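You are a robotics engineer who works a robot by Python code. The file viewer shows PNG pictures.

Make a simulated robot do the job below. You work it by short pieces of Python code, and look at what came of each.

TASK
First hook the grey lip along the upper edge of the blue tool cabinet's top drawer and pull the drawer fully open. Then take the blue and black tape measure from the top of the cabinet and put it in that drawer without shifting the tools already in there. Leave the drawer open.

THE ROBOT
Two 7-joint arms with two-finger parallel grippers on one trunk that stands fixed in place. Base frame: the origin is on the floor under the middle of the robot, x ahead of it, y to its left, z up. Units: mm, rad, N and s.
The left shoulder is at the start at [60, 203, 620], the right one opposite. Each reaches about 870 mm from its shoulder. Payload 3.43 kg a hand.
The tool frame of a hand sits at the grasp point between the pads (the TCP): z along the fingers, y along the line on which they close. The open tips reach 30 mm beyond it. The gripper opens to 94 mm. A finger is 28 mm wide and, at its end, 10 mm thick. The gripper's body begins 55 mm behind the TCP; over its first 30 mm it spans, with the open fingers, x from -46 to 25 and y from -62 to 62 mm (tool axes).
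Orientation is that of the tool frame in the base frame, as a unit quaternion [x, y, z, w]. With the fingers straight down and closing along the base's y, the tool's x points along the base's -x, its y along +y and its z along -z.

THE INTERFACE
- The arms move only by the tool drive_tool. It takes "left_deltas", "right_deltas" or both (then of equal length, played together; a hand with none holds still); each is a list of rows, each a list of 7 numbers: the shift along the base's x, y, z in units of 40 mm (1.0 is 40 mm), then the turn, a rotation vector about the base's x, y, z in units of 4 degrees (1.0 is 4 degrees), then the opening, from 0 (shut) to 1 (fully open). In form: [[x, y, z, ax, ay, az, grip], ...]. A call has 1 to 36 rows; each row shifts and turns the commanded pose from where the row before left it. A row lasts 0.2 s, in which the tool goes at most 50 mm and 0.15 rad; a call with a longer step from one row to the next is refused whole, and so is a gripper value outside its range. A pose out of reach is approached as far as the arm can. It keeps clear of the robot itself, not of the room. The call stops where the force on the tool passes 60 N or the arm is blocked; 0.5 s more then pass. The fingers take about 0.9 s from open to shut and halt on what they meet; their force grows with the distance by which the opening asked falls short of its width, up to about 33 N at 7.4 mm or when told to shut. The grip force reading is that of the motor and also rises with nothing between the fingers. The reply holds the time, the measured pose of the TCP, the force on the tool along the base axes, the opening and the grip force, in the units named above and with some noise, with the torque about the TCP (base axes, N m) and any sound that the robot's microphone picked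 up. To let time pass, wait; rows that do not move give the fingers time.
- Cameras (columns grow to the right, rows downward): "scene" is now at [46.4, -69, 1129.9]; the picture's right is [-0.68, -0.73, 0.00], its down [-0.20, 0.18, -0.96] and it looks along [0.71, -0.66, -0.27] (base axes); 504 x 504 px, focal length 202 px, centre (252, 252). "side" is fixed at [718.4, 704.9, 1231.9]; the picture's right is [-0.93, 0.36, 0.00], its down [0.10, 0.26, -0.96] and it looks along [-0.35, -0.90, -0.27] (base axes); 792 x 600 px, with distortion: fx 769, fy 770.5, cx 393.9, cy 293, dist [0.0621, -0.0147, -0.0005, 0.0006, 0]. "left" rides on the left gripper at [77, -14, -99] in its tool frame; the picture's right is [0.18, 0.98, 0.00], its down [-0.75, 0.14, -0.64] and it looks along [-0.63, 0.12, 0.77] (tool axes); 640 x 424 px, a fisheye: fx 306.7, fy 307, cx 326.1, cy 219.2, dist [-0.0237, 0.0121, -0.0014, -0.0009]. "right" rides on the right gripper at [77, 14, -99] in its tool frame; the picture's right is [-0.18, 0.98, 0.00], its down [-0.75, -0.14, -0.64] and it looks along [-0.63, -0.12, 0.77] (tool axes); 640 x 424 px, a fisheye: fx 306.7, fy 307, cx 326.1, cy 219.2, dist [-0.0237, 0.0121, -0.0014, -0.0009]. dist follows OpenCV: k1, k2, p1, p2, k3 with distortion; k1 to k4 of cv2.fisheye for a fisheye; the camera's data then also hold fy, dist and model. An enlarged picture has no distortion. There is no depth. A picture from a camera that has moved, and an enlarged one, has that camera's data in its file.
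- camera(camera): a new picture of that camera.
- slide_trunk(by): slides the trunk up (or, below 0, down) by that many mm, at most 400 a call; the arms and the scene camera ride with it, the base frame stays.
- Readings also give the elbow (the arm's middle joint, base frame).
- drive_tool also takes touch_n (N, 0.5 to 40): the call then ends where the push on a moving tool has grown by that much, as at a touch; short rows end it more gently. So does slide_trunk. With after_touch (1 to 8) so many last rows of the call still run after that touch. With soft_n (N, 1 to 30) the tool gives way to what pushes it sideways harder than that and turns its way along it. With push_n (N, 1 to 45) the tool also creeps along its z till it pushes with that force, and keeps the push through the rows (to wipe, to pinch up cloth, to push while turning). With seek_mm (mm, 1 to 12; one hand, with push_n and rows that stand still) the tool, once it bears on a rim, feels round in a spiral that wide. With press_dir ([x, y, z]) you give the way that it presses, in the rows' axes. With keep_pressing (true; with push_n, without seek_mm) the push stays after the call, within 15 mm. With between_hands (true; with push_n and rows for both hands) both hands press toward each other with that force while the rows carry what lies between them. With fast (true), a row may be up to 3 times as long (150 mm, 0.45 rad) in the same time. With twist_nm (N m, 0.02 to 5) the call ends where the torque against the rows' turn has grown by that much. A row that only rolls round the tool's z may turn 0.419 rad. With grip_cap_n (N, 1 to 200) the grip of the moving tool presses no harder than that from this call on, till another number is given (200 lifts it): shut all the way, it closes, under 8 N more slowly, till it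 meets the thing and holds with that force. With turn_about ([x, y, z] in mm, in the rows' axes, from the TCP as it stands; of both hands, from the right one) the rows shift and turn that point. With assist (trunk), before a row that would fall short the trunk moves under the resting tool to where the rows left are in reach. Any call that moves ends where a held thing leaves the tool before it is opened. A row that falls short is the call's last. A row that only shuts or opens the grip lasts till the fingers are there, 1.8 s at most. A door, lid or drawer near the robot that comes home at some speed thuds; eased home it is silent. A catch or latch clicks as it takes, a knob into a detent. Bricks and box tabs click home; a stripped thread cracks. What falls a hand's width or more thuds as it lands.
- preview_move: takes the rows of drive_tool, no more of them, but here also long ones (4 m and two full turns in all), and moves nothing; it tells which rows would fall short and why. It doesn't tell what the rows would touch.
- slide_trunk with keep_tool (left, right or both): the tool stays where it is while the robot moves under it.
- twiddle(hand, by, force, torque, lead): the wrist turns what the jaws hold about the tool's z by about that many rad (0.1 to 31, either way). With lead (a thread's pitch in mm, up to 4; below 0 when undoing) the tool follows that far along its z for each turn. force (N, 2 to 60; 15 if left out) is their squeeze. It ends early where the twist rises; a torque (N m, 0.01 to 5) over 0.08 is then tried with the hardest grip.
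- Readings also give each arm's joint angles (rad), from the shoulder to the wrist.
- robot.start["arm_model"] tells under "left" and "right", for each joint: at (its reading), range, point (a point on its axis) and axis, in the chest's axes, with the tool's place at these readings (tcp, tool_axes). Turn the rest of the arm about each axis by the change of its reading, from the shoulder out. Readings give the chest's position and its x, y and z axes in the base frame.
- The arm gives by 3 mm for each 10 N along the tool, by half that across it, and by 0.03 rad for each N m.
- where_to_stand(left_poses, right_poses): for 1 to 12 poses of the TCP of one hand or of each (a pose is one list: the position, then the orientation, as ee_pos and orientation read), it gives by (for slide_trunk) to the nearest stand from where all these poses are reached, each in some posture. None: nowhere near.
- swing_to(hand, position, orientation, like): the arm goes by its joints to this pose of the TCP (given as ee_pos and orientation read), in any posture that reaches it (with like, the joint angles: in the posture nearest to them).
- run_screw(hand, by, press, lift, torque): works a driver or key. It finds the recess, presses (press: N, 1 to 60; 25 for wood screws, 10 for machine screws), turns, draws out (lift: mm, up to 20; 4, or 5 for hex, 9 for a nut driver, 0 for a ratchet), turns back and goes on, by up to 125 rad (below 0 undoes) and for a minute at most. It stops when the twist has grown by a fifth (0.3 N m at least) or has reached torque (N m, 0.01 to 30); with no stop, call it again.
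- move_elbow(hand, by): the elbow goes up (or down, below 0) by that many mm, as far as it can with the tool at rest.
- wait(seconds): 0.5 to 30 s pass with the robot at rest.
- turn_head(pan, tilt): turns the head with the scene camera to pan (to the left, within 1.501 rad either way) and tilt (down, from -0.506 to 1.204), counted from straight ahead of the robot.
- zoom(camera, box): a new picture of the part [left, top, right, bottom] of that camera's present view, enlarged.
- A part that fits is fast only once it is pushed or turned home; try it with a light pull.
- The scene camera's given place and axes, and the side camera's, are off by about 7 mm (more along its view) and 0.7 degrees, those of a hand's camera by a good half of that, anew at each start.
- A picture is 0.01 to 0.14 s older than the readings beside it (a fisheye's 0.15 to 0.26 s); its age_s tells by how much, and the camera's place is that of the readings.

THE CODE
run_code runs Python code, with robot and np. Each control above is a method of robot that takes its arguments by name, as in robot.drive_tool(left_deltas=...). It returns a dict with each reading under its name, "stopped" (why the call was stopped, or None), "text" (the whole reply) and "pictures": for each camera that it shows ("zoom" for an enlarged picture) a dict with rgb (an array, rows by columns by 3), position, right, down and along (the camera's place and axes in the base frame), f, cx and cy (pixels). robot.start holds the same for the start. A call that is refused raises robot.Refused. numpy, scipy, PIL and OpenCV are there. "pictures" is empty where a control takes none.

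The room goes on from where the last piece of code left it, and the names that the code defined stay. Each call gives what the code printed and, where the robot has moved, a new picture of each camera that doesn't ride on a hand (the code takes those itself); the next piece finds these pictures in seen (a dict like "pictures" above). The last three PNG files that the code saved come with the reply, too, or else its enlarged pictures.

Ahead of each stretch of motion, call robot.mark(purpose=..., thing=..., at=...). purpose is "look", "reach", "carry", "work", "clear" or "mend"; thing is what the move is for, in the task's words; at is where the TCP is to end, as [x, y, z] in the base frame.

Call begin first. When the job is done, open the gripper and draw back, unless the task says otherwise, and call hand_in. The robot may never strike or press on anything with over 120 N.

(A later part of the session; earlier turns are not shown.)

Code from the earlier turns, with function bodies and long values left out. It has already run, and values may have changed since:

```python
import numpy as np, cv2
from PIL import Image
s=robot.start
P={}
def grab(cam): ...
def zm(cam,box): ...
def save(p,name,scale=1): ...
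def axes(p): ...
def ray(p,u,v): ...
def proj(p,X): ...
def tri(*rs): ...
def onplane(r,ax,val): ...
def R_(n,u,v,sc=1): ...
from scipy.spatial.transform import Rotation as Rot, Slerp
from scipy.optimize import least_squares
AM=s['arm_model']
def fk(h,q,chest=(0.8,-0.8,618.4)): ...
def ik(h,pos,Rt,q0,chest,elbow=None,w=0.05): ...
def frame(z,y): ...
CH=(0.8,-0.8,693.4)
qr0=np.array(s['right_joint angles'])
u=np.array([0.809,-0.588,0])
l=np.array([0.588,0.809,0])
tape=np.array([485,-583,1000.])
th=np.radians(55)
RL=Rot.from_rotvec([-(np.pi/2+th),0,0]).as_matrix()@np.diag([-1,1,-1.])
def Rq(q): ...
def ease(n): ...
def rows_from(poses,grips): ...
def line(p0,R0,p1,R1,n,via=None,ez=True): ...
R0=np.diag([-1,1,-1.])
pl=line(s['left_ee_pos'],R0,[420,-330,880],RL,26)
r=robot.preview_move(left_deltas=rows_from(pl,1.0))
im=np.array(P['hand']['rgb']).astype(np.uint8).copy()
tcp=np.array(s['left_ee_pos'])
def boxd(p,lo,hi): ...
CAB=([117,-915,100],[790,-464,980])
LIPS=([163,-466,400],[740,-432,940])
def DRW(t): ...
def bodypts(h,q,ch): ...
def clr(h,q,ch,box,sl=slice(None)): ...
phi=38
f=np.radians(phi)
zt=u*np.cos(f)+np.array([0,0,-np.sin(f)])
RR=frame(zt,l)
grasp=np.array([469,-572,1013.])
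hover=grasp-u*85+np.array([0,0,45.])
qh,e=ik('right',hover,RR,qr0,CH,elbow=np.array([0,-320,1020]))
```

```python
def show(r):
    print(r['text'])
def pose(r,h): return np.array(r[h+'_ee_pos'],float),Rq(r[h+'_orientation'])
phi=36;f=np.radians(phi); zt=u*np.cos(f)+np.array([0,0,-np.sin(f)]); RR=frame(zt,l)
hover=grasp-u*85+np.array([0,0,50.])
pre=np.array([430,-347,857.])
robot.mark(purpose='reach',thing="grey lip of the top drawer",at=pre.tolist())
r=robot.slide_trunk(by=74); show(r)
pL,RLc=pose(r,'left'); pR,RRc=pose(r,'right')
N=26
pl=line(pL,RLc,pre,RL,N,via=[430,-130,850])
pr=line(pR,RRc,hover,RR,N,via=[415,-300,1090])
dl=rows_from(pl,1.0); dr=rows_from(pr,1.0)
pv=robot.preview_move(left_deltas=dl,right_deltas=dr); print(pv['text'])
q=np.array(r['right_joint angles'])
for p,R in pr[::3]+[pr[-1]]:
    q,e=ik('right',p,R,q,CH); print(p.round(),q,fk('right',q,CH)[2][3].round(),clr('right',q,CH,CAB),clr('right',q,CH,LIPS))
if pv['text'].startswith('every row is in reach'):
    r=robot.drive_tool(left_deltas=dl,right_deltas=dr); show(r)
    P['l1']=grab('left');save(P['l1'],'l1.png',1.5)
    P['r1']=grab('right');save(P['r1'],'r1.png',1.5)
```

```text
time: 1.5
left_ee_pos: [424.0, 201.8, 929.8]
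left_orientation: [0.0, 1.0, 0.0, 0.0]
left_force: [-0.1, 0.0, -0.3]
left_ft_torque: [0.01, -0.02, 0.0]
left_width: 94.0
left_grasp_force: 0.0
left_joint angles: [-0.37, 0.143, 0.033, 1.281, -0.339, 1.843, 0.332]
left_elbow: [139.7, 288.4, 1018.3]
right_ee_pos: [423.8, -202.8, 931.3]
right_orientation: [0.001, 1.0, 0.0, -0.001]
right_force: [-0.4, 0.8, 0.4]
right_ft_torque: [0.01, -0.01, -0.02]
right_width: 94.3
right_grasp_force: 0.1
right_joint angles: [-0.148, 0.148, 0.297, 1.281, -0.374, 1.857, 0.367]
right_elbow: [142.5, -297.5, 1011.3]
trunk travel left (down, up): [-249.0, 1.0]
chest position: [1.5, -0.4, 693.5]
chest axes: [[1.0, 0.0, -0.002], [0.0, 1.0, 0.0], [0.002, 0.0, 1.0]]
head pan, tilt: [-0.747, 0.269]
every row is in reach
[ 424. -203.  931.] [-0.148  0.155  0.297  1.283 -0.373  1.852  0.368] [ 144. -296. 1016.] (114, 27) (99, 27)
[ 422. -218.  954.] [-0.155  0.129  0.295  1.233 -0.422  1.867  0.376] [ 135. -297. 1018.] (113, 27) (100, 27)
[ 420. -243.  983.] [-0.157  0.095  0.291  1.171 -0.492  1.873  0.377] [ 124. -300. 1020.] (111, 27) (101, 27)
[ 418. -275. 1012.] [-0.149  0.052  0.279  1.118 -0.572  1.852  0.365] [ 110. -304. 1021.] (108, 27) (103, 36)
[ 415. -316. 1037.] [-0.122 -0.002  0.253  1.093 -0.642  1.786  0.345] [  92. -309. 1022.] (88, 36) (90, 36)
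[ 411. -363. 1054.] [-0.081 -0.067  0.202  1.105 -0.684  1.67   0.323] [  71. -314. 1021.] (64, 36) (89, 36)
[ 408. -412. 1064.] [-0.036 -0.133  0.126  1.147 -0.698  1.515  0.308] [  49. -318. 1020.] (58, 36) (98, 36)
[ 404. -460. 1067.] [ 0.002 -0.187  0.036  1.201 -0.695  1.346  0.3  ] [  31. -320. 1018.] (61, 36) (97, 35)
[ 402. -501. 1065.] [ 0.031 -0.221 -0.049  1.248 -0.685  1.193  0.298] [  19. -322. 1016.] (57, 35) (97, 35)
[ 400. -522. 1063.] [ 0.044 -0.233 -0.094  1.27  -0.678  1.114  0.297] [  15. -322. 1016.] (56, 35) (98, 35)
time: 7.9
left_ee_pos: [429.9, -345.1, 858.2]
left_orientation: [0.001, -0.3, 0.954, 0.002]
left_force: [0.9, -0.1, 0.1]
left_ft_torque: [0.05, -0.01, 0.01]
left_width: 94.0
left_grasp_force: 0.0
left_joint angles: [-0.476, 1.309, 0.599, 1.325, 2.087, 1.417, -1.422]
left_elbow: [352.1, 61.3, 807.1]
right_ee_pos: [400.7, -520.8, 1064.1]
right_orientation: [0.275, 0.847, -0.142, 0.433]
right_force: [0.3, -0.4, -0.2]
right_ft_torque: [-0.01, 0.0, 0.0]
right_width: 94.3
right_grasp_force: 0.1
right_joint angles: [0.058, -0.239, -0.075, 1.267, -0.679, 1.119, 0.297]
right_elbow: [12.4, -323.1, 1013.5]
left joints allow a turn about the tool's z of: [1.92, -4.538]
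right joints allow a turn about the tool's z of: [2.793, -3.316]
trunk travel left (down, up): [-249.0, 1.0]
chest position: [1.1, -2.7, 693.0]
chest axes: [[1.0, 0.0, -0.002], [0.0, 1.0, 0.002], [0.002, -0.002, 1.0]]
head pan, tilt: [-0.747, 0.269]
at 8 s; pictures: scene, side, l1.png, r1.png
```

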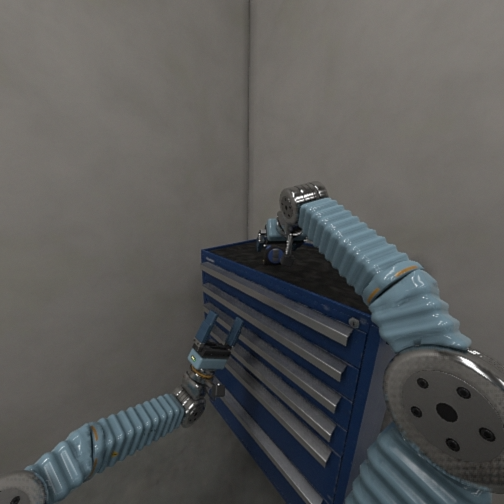

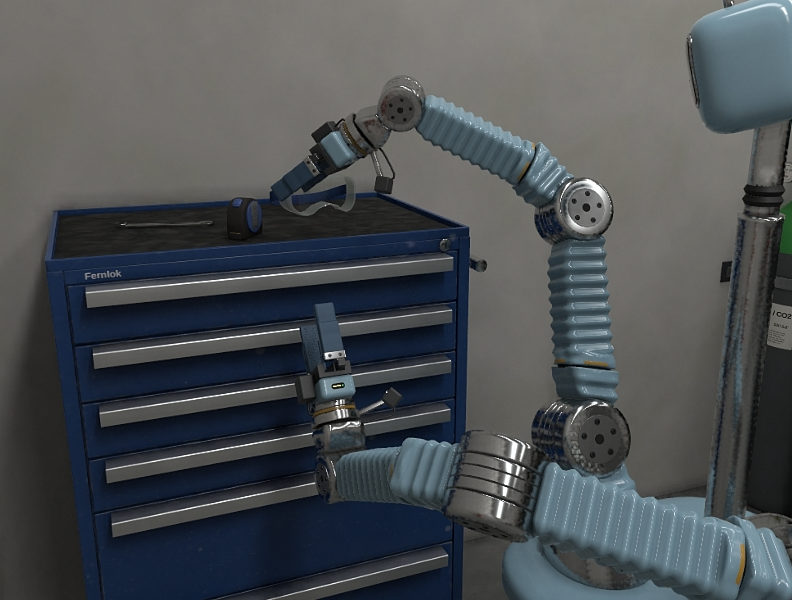

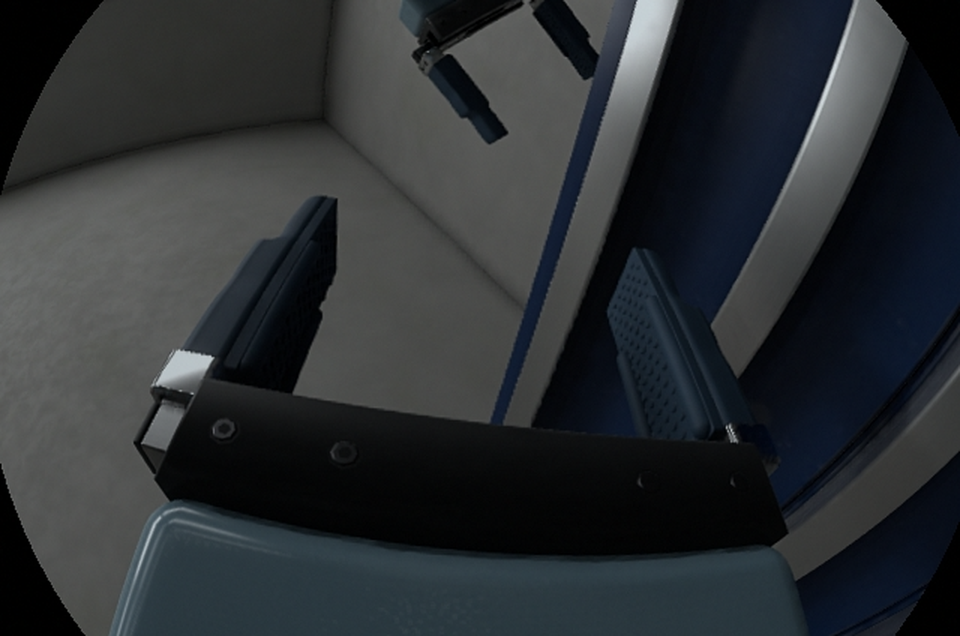

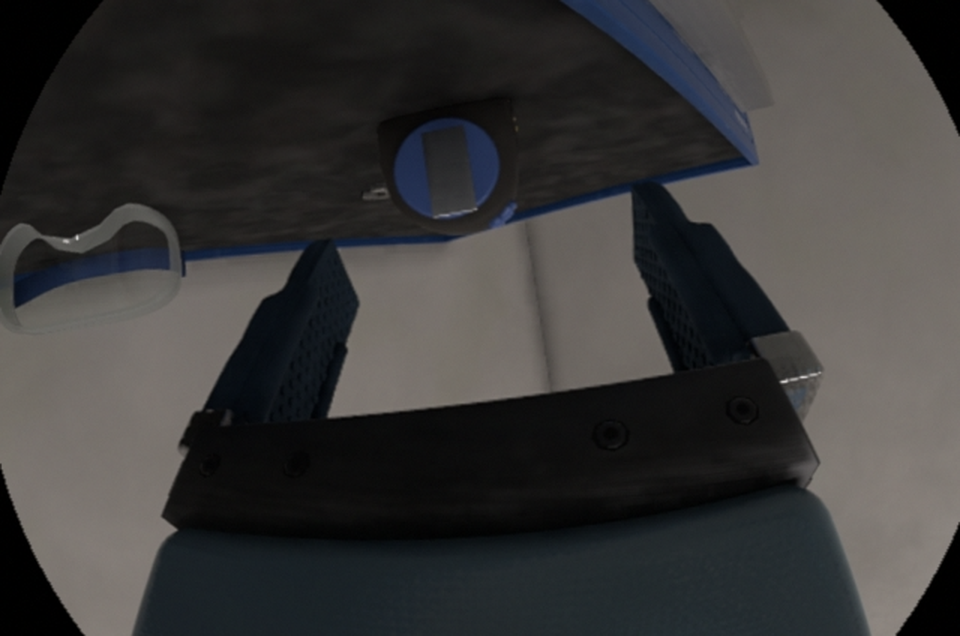

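```python
r1=r
P['scene1']=seen['scene'];P['side1']=seen['side']
def overlay(p,segs,pts=(),sc=2,crop=None,gamma=1.0,name='o.png'):
    a=np.asarray(p['rgb']).astype(float); a=(255*(a/255)**gamma).astype(np.uint8)
    im=cv2.resize(a,None,fx=sc,fy=sc,interpolation=cv2.INTER_CUBIC)
    for A,B,c in segs:
        X=np.linspace(A,B,120); ok=((X-np.array(p['position']))@axes(p))[:,2]>-20
        for uv in proj(p,X[ok]):
            if np.all(np.abs(uv)<5000): cv2.circle(im,tuple(int(round(v)) for v in (uv+.5)*sc-.5),1,c,-1)
    for X in pts:
        uv=(proj(p,X)[0]+.5)*sc-.5
        if np.all(np.abs(uv)<9000): cv2.circle(im,tuple(int(round(v)) for v in uv),3,(0,255,0),1)
    if crop: im=im[crop[1]*sc:crop[3]*sc,crop[0]*sc:crop[2]*sc]
    Image.fromarray(im).save(name)
def tips(r,h,w=None):
    p,R=pose(r,h); w=r[h+'_width']/2
    return [p+R@np.array([x,y,30]) for x in (-14,14) for y in (-w,w)]
def lipsegs(yl=-434,zb=915,zt=938,pitch=92):
    S=[]
    for k in range(3):
        S+=[([165,yl,zb-k*pitch],[738,yl,zb-k*pitch],(255,0,0)),([165,yl,zt-k*pitch],[738,yl,zt-k*pitch],(255,255,0))]
    S.append(([118,-466,979],[790,-466,979],(0,255,255)))
    return S
overlay(P['l1'],lipsegs(),tips(r1,'left')+tips(r1,'right'),gamma=0.6,name='a.png')
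P['sc_f']=zm('scene',[190,240,370,420])
overlay(P['sc_f'],lipsegs(),tips(r1,'left')+tips(r1,'right'),gamma=0.7,name='b.png')
P['si_f']=zm('side',[210,160,490,372])
overlay(P['si_f'],lipsegs(),tips(r1,'left')+tips(r1,'right'),gamma=0.7,name='c.png')
```

```text
at 8 s; pictures: a.png, b.png, c.png
```

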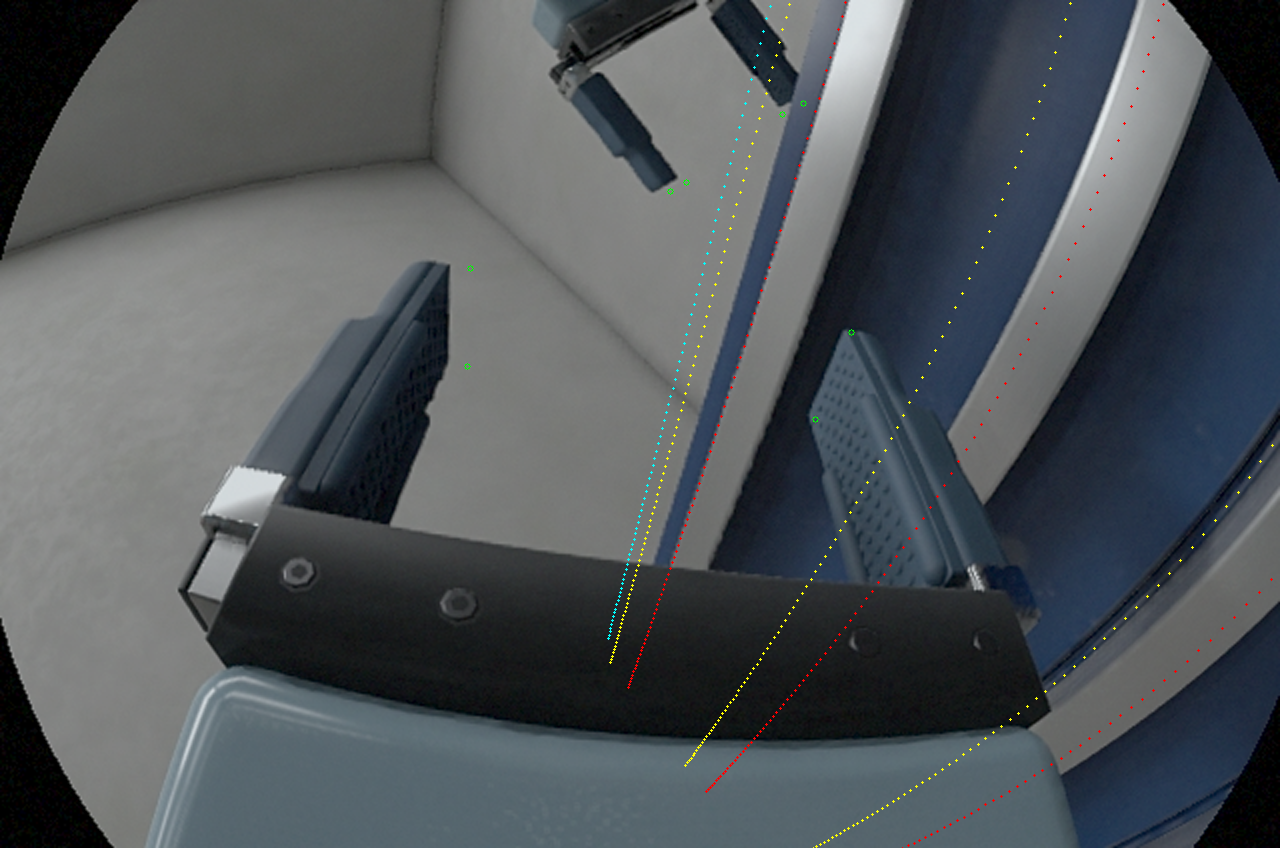

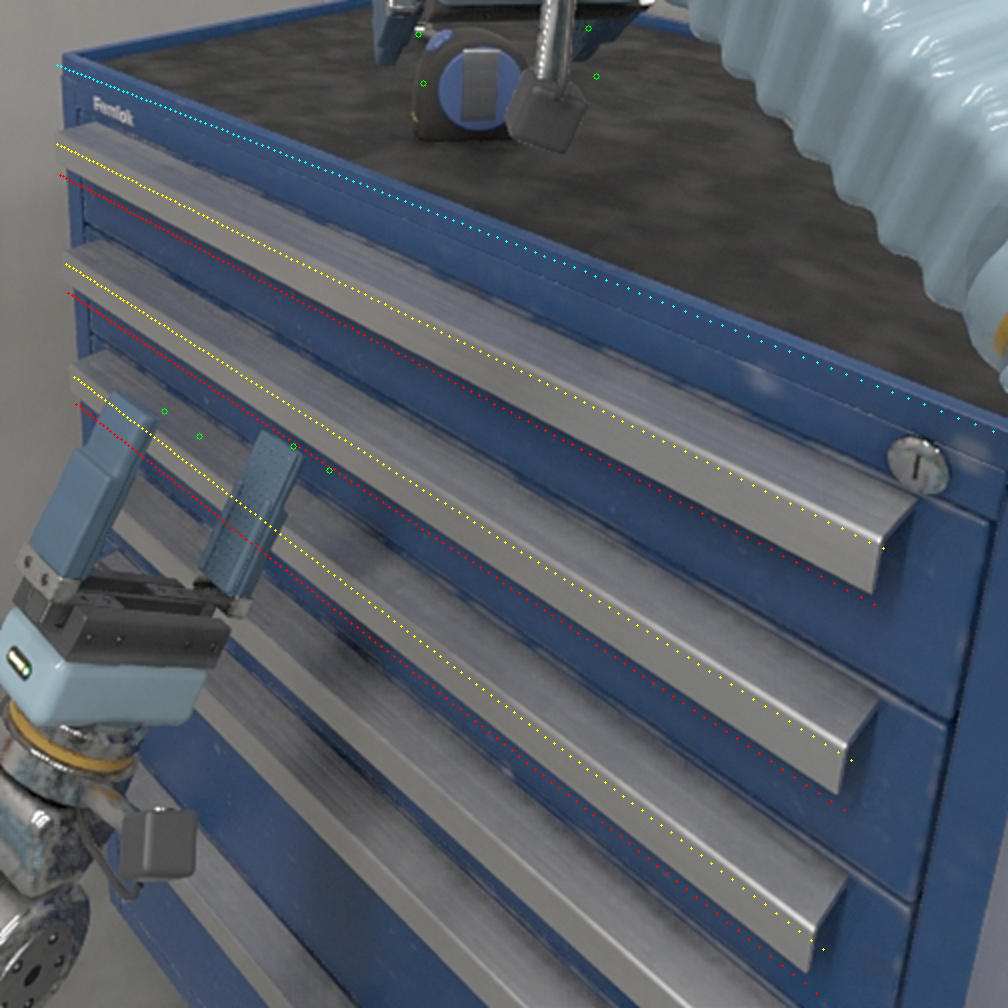

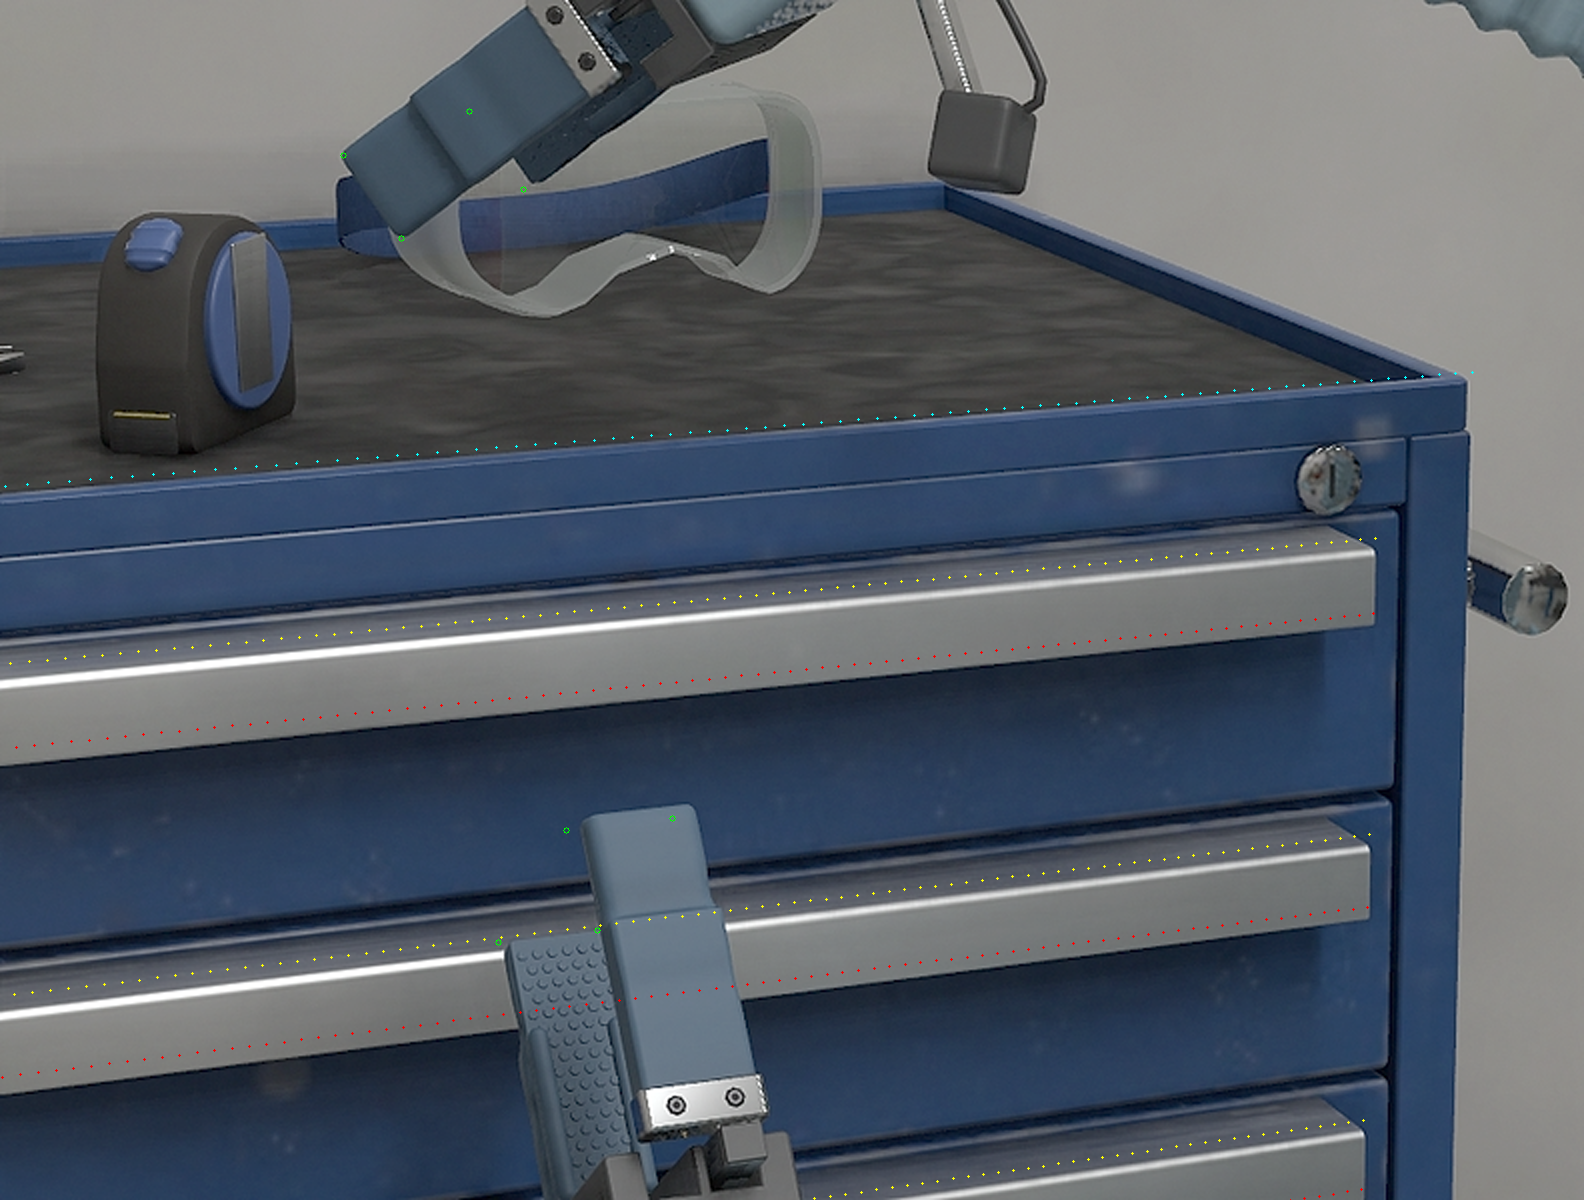

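```python
cams=['scene','side','left','right']
camof={'sc_f':'scene','sc_a':'scene','sc_b':'scene','z2':'scene','si_f':'side','si_a':'side','si_b':'side','si_c':'side','z1':'side','l1':'left','r1':'right'}
def corr(p,c):
    q=dict(p); A=axes(p); q['position']=np.array(p['position'])+A@c[:3]
    A=A@Rot.from_rotvec(np.radians(c[3:])).as_matrix(); q['right'],q['down'],q['along']=A.T; return q
def T(r,h,x,y,z=30):
    p,R=pose(r,h); return p+R@np.array([x,y,z])
names=['yl','zb','zt','x0','x1','yaw','pitch','depth','rx0','rx1','ry','rz','cx','cy','cz0','cz1','cw','cyaw']
init=[-448,912,935,165,745,0,91,31,118,790,-478,978,470,-572,984,1028,11,54]
def model(v):
    m=dict(zip(names,v)); c,s_=np.cos(np.radians(m['yaw'])),np.sin(np.radians(m['yaw']))
    def W(x,y,z): return np.array([x,y+(x-430)*s_,z])
    F={}
    for k in range(3):
        for e,x in (('n',m['x0']),('f',m['x1'])):
            F[f't{k}{e}']=W(x,m['yl'],m['zt']-k*m['pitch']);F[f'b{k}{e}']=W(x,m['yl'],m['zb']-k*m['pitch']);F[f'r{k}{e}']=W(x,m['yl']-m['depth'],m['zt']-k*m['pitch'])
    F['rimn']=W(m['rx0'],m['ry'],m['rz']);F['rimf']=W(m['rx1'],m['ry'],m['rz'])
    d=np.array([np.cos(np.radians(m['cyaw'])),np.sin(np.radians(m['cyaw'])),0])*m['cw']
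    for n,sg,z in (('TL',1,'cz1'),('TR',-1,'cz1'),('BL',1,'cz0'),('BR',-1,'cz0')): F[n]=np.array([m['cx'],m['cy'],m[z]])+sg*d
    return F
obs=[]
def add(n,sc,items):
    for k,u_,v_ in items: obs.append((n,k,np.array([(u_+.5)/sc-.5,(v_+.5)/sc-.5])))
W_=13.5
add('l1',2,[(T(r1,'left',W_,47),846,330),(T(r1,'left',-W_,47),808,416),(T(r1,'left',W_,-47),449,264),(T(r1,'left',-W_,-47),448,358),(T(r1,'right',-W_,47),677,177)])
add('sc_f',2,[(T(r1,'left',-W_,47),262,428),(T(r1,'left',W_,47),300,452),(T(r1,'left',-W_,-47),128,392),(T(r1,'left',W_,-47),160,418),
 ('t0n',880,540),('b0n',873,595),('r0n',916,502),('t1n',847,746),('b1n',838,795),('r1n',878,703),('t2n',815,928),('b2n',807,973),('r2n',845,880),('t0f',57,134),('b0f',60,163),('t1f',66,250),('b1f',69,279),('t2f',72,364),('rimf',62,55),('TL',464,49),('TR',497,48),('BL',463,121),('BR',495,120)])
add('si_f',2,[(T(r1,'left',-W_,47),503,943),(T(r1,'left',-W_,-56),580,815),(T(r1,'left',W_,-56),695,803),(T(r1,'right',-W_,56),342,152),(T(r1,'right',W_,56),401,237),(T(r1,'right',W_,-47),535,183),
 ('t0n',1375,547),('b0n',1375,625),('r0n',1330,525),('t1n',1370,843),('b1n',1369,918),('r1n',1326,817),('t2n',1365,1123),('r2n',1320,1096),('rimn',1467,381),('TL',231,244),('TR',265,232),('BL',240,393),('BR',272,380)])
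add('r1',1.5,[(T(r1,'right',W_,47),632,185),(T(r1,'right',-W_,47),634,258),(T(r1,'right',W_,-47),333,240),(T(r1,'right',-W_,-47),359,302),('TL',477,210),('TR',433,218),('BL',463,125),('BR',422,133),('rimf',759,163),('t0f',773,104)])
add('sc_a',1.5,[('t0n',277,405),('b0n',263,494),('r0n',331,356),('rimn',607,262)])
add('sc_b',1.5,[('TL',539,189),('TR',593,189),('BL',534,300),('BR',588,300)])
add('si_a',1,[('b0f',268,383),('t0f',260,294),('r0f',258,262),('rimf',32,122)])
lines=[]
def addl(n,sc,k,pts):
    for u_,v_ in pts: lines.append((n,k,np.array([(u_+.5)/sc-.5,(v_+.5)/sc-.5])))
addl('l1',2,'t0',[(848,2),(795,190),(735,380),(672,565)])
addl('l1',2,'b0',[(909,2),(860,170),(790,370),(712,568)])
addl('l1',2,'t1',[(1139,2),(1068,200),(948,435)])
addl('l1',2,'b1',[(1210,65),(1120,280),(987,502)])
def resid(v):
    C={c:v[6*i:6*i+6] for i,c in enumerate(cams)}; F=model(v[24:]); PC={n:corr(P[n],C[c]) for n,c in camof.items()}
    e=[]
    for c in cams:
        k=1 if c in('scene','side') else 0.6
        e+=list(C[c][:3]/(np.array([4,4,6])*k))+list(C[c][3:]/(0.45*k))
    for n,k,uv in obs:
        X=F[k] if isinstance(k,str) else k
        o,d=ray(PC[n],*uv); w=X-o; A=axes(PC[n]); dv=(w-d*(w@d))@A
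        e+=list(dv/((0.4 if isinstance(k,str) else 1.3)+np.linalg.norm(w)*0.0012))
    for n,k,uv in lines:
        o,d=ray(PC[n],*uv);A,B=F[k+'n'],F[k+'f'];nn=np.cross(d,B-A);nn/=np.linalg.norm(nn)
        e.append((A-o)@nn/0.8)
    return np.array(e)
sol=least_squares(resid,np.r_[np.zeros(24),init],loss='soft_l1')
cov=np.linalg.inv(sol.jac.T@sol.jac);sd=np.sqrt(np.diag(cov))
C={c:sol.x[6*i:6*i+6] for i,c in enumerate(cams)}
for c in cams: print(c,C[c])
M=dict(zip(names,sol.x[24:]))
for n,v_,s_ in zip(names,sol.x[24:],sd[24:]): print(n,round(v_,1),'+-',round(s_,1))
print('rms',np.sqrt(np.mean(sol.fun**2)),np.abs(sol.fun).max())
F=model(sol.x[24:])
SG=[(F[f'{a}{k}n'],F[f'{a}{k}f'],c) for k in range(3) for a,c in (('t',(255,255,0)),('b',(255,0,0)))]+[(F['rimn'],F['rimf'],(0,255,255))]
overlay(corr(P['l1'],C['left']),SG,tips(r1,'left')+tips(r1,'right'),gamma=0.6,name='a.png')
```

```text
scene [ 9.725  4.986  2.979 -0.388  0.452 -0.604]
side [-0.334  0.273  2.284 -0.049 -0.134  0.139]
left [ 3.032  0.039  4.699 -0.312 -0.073 -0.025]
right [ 1.497  1.742  6.132 -0.338 -0.057  0.397]
yl -455.2 +- 1.0
zb 904.0 +- 0.8
zt 927.7 +- 0.8
x0 158.8 +- 1.3
x1 741.3 +- 1.9
yaw -0.0 +- 0.3
pitch 92.8 +- 0.6
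depth 30.3 +- 1.1
rx0 110.2 +- 1.7
rx1 790.5 +- 2.6
ry -488.6 +- 1.6
rz 969.2 +- 1.0
cx 467.8 +- 1.4
cy -593.3 +- 1.5
cz0 975.8 +- 1.0
cz1 1020.7 +- 0.9
cw 10.6 +- 0.3
cyaw 51.5 +- 4.2
rms 0.5258555469402427 3.3927100036972893
at 8 s; pictures: a.png
```

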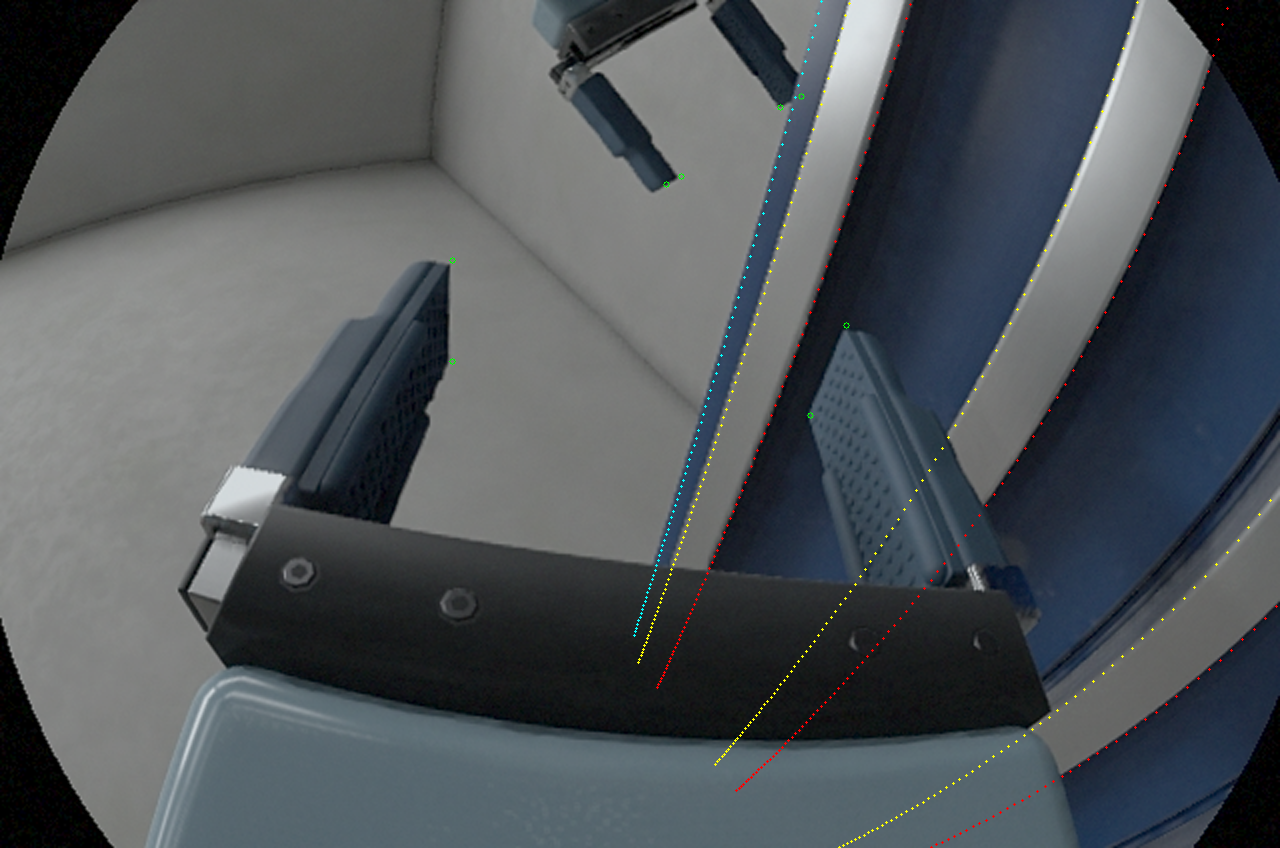

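```python
pL,RLc=pose(r,'left')
hook=np.array([430,-417.3,920.4])
pl=line(pL,RLc,hook,RL,14,via=[430,-410.3,870.4])
robot.mark(purpose='reach',thing="grey lip of the top drawer",at=hook.tolist())
r=robot.drive_tool(left_deltas=rows_from(pl,1.0),touch_n=8); show(r)
P['l2']=grab('left')
overlay(corr(P['l2'],C['left']),SG,tips(r,'left'),gamma=0.5,name='a.png')
P['sc_g']=zm('scene',[205,255,295,345]); save(P['sc_g'],'b.png',1.5)
```

```text
time: 12.5
left_ee_pos: [429.0, -418.8, 920.6]
left_orientation: [0.0, -0.303, 0.953, 0.0]
left_force: [0.4, -0.5, 0.4]
left_ft_torque: [0.01, -0.01, 0.01]
left_width: 94.0
left_grasp_force: 0.1
left_joint angles: [-0.67, 1.401, 0.635, 0.909, 2.105, 1.197, -1.279]
left_elbow: [315.4, -5.0, 801.6]
right_ee_pos: [400.4, -520.7, 1064.2]
right_orientation: [0.275, 0.847, -0.141, 0.432]
right_force: [0.5, -0.1, -0.2]
right_ft_torque: [-0.02, 0.0, 0.01]
right_width: 94.3
right_grasp_force: 0.1
right_joint angles: [0.058, -0.239, -0.073, 1.267, -0.679, 1.121, 0.297]
right_elbow: [12.4, -323.1, 1013.5]
left joints allow a turn about the tool's z of: [1.92, -4.363]
trunk travel left (down, up): [-249.0, 1.0]
chest position: [1.0, -2.9, 693.0]
chest axes: [[1.0, 0.0, -0.0018], [0.0, 1.0, 0.0023], [0.0018, -0.0023, 1.0]]
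head pan, tilt: [-0.747, 0.269]
at 12 s; pictures: scene, side, a.png, b.png
```

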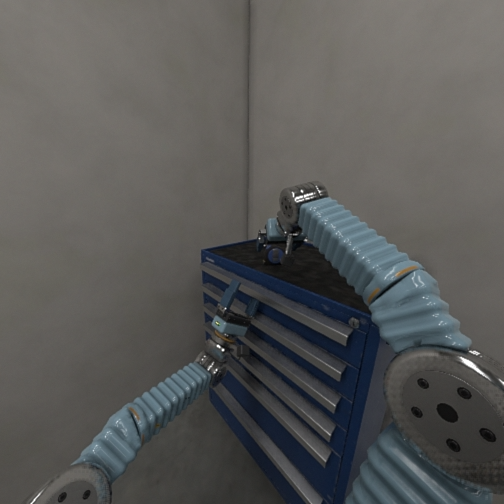

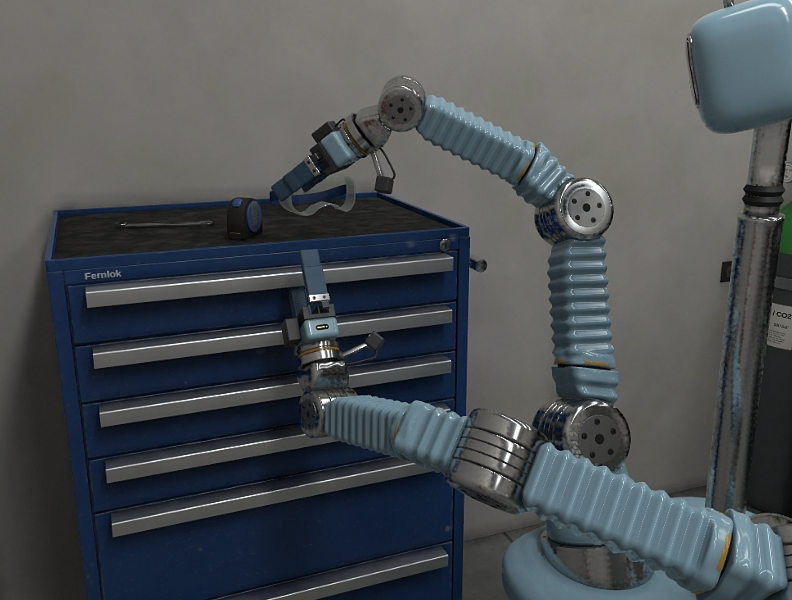

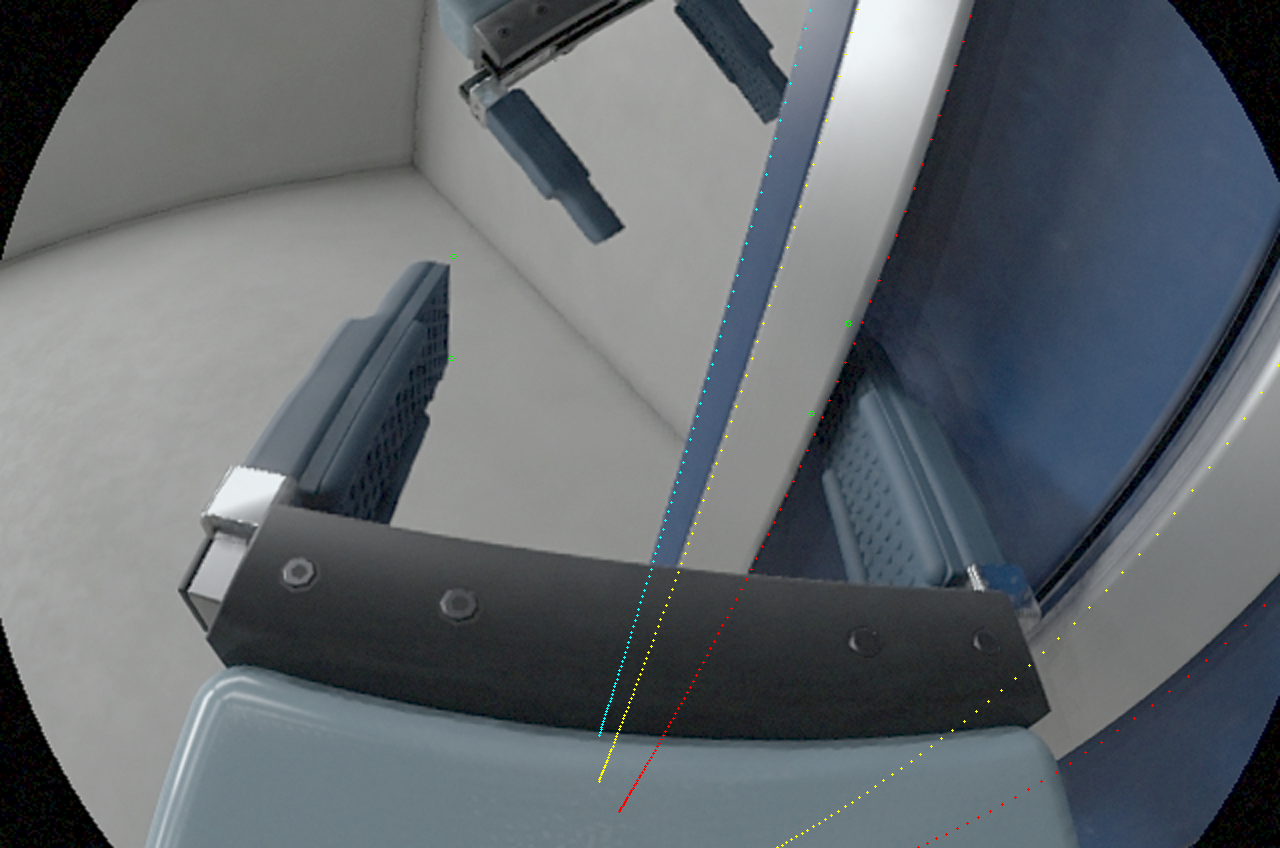

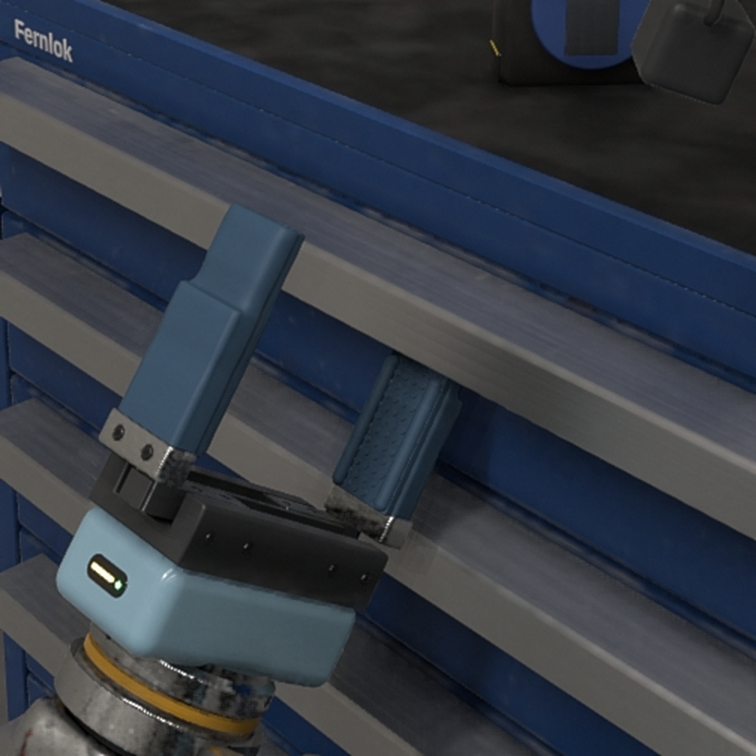

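```python
def brief(r,h):
    print(r['time'],r['stopped'],r[h+'_ee_pos'],'F',r[h+'_force'],'M',r[h+'_ft_torque'],'w',r[h+'_width'],r[h+'_grasp_force'],'elbow',r[h+'_elbow'],r[h+'_joint angles'])
    for ln in r['text'].split('\n'):
        if 'sound' in ln.lower() or 'heard' in ln.lower() or 'short' in ln.lower(): print('  ',ln)
robot.mark(purpose='work',thing="top drawer",at=[430,-60,922])
rows=[[0,5/40,(0.5/40 if i<3 else 0),0,0,0,1.0] for i in range(7)]
r=robot.drive_tool(left_deltas=rows,touch_n=32); brief(r,'left')
if not r['stopped'] and abs(r['left_force'][1])<25:
    st=[6,10,14,16,18,18,18,18,16,14,10,7]
    r=robot.drive_tool(left_deltas=[[0,d/40,0,0,0,0,1.0] for d in st]); brief(r,'left')
P['l3']=grab('left'); overlay(P['l3'],[],gamma=0.6,sc=1,name='a.png')
```

```text
14.3 None [430.2, -384.1, 920.4] F [-1.5, -2.5, -4.5] M [0.16, -0.02, 0.01] w 94.0 0.1 elbow [333.5, 31.9, 824.8] [-0.574, 1.306, 0.648, 1.127, 2.114, 1.248, -1.344]
17.1 None [430.1, -218.5, 921.8] F [-0.2, -2.6, -4.4] M [0.16, 0.02, 0.01] w 94.0 0.1 elbow [347.0, 181.9, 887.7] [-0.222, 0.956, 0.651, 1.751, 2.101, 1.457, -1.403]
at 17 s; pictures: scene, side, a.png
```

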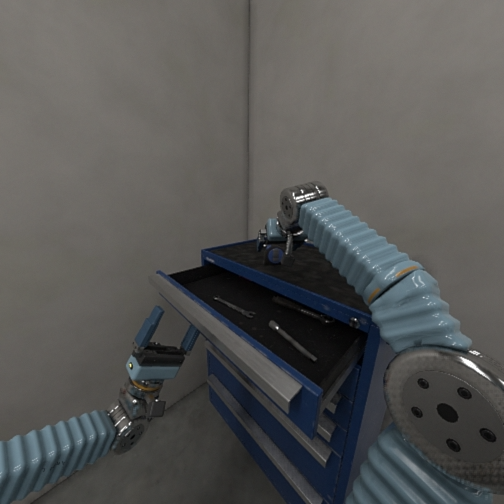

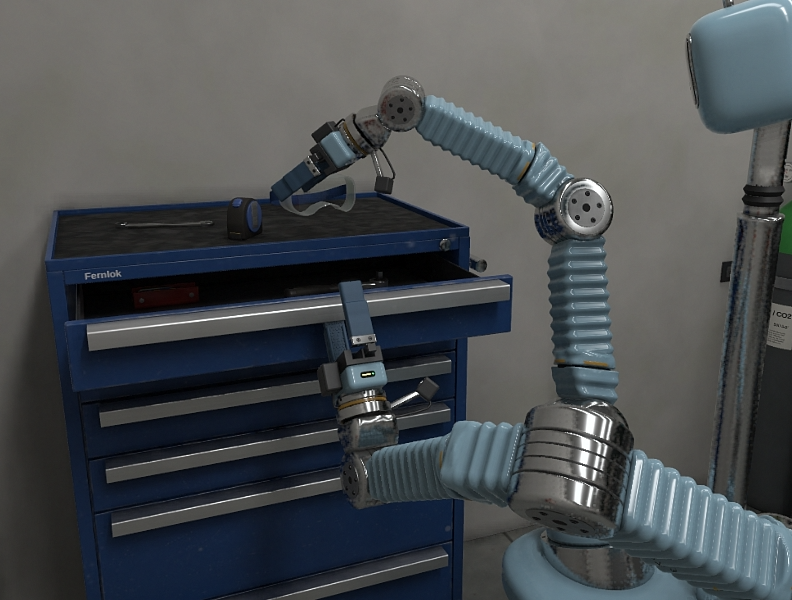

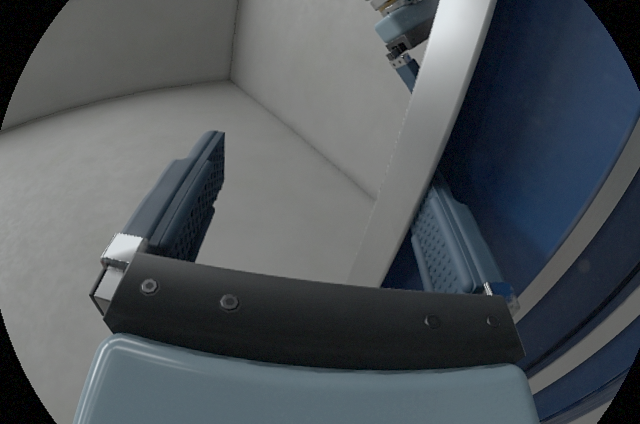

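```python
rows=[[0,7/40,0,0,0,0,1.0] for i in range(35)]
print(robot.preview_move(left_deltas=rows)['text'])
r=robot.drive_tool(left_deltas=rows,touch_n=10); show(r)
P['l4']=grab('left'); overlay(P['l4'],[],gamma=0.6,sc=1,name='a.png')
```

```text
every row is in reach
time: 25.2
left_ee_pos: [430.1, -37.3, 922.0]
left_orientation: [-0.001, -0.302, 0.953, 0.0]
left_force: [-0.9, -1.7, -1.3]
left_ft_torque: [0.04, 0.0, 0.01]
left_width: 94.0
left_grasp_force: 0.0
left_joint angles: [0.147, 0.627, 0.609, 2.098, 1.977, 1.674, -1.215]
left_elbow: [287.4, 305.8, 930.9]
right_ee_pos: [400.5, -520.3, 1064.3]
right_orientation: [0.275, 0.847, -0.141, 0.433]
right_force: [0.1, -0.4, -0.3]
right_ft_torque: [-0.02, 0.0, -0.04]
right_width: 94.3
right_grasp_force: 0.1
right_joint angles: [0.058, -0.239, -0.077, 1.265, -0.675, 1.119, 0.293]
right_elbow: [13.6, -321.8, 1014.0]
left joints allow a turn about the tool's z of: [1.92, -4.363]
trunk travel left (down, up): [-249.0, 1.0]
chest position: [1.2, -0.8, 693.6]
chest axes: [[1.0, 0.0002, -0.0018], [-0.0002, 1.0, 0.0011], [0.0018, -0.0011, 1.0]]
head pan, tilt: [-0.747, 0.269]
stopped in row 27 (left hand): the force on the tool changed by as much as was asked; the commanded pose now lies on the row's line, as far along as the tool got
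at 25 s; pictures: scene, side, a.png
```

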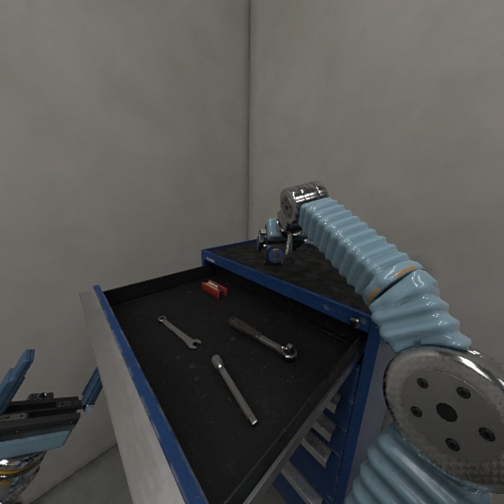

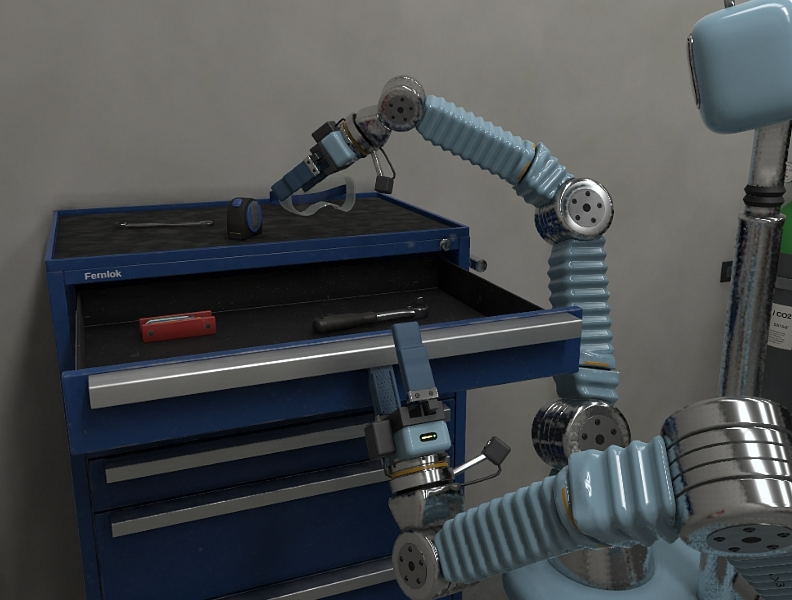

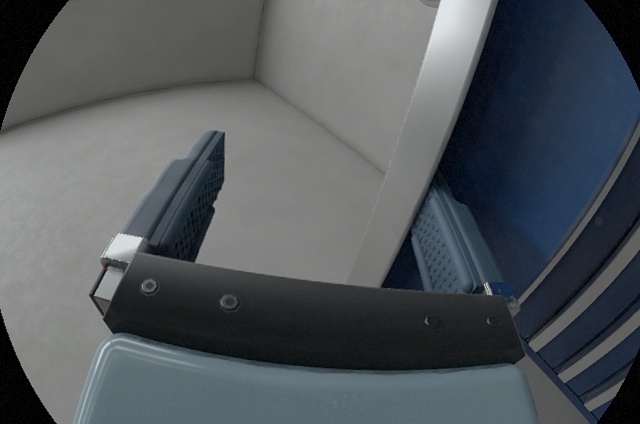

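```python
r4=r
P['scene4']=seen['scene'];P['side4']=seen['side']
P['sc_h']=zm('scene',[140,250,380,490]); overlay(P['sc_h'],[],gamma=0.55,sc=2,name='a.png')
P['si_h']=zm('side',[50,230,330,442]); overlay(P['si_h'],[],gamma=0.55,sc=2,name='b.png')
P['si_i']=zm('side',[310,200,600,420]); overlay(P['si_i'],[],gamma=0.55,sc=2,name='c.png')
```

```text
at 25 s; pictures: a.png, b.png, c.png
```

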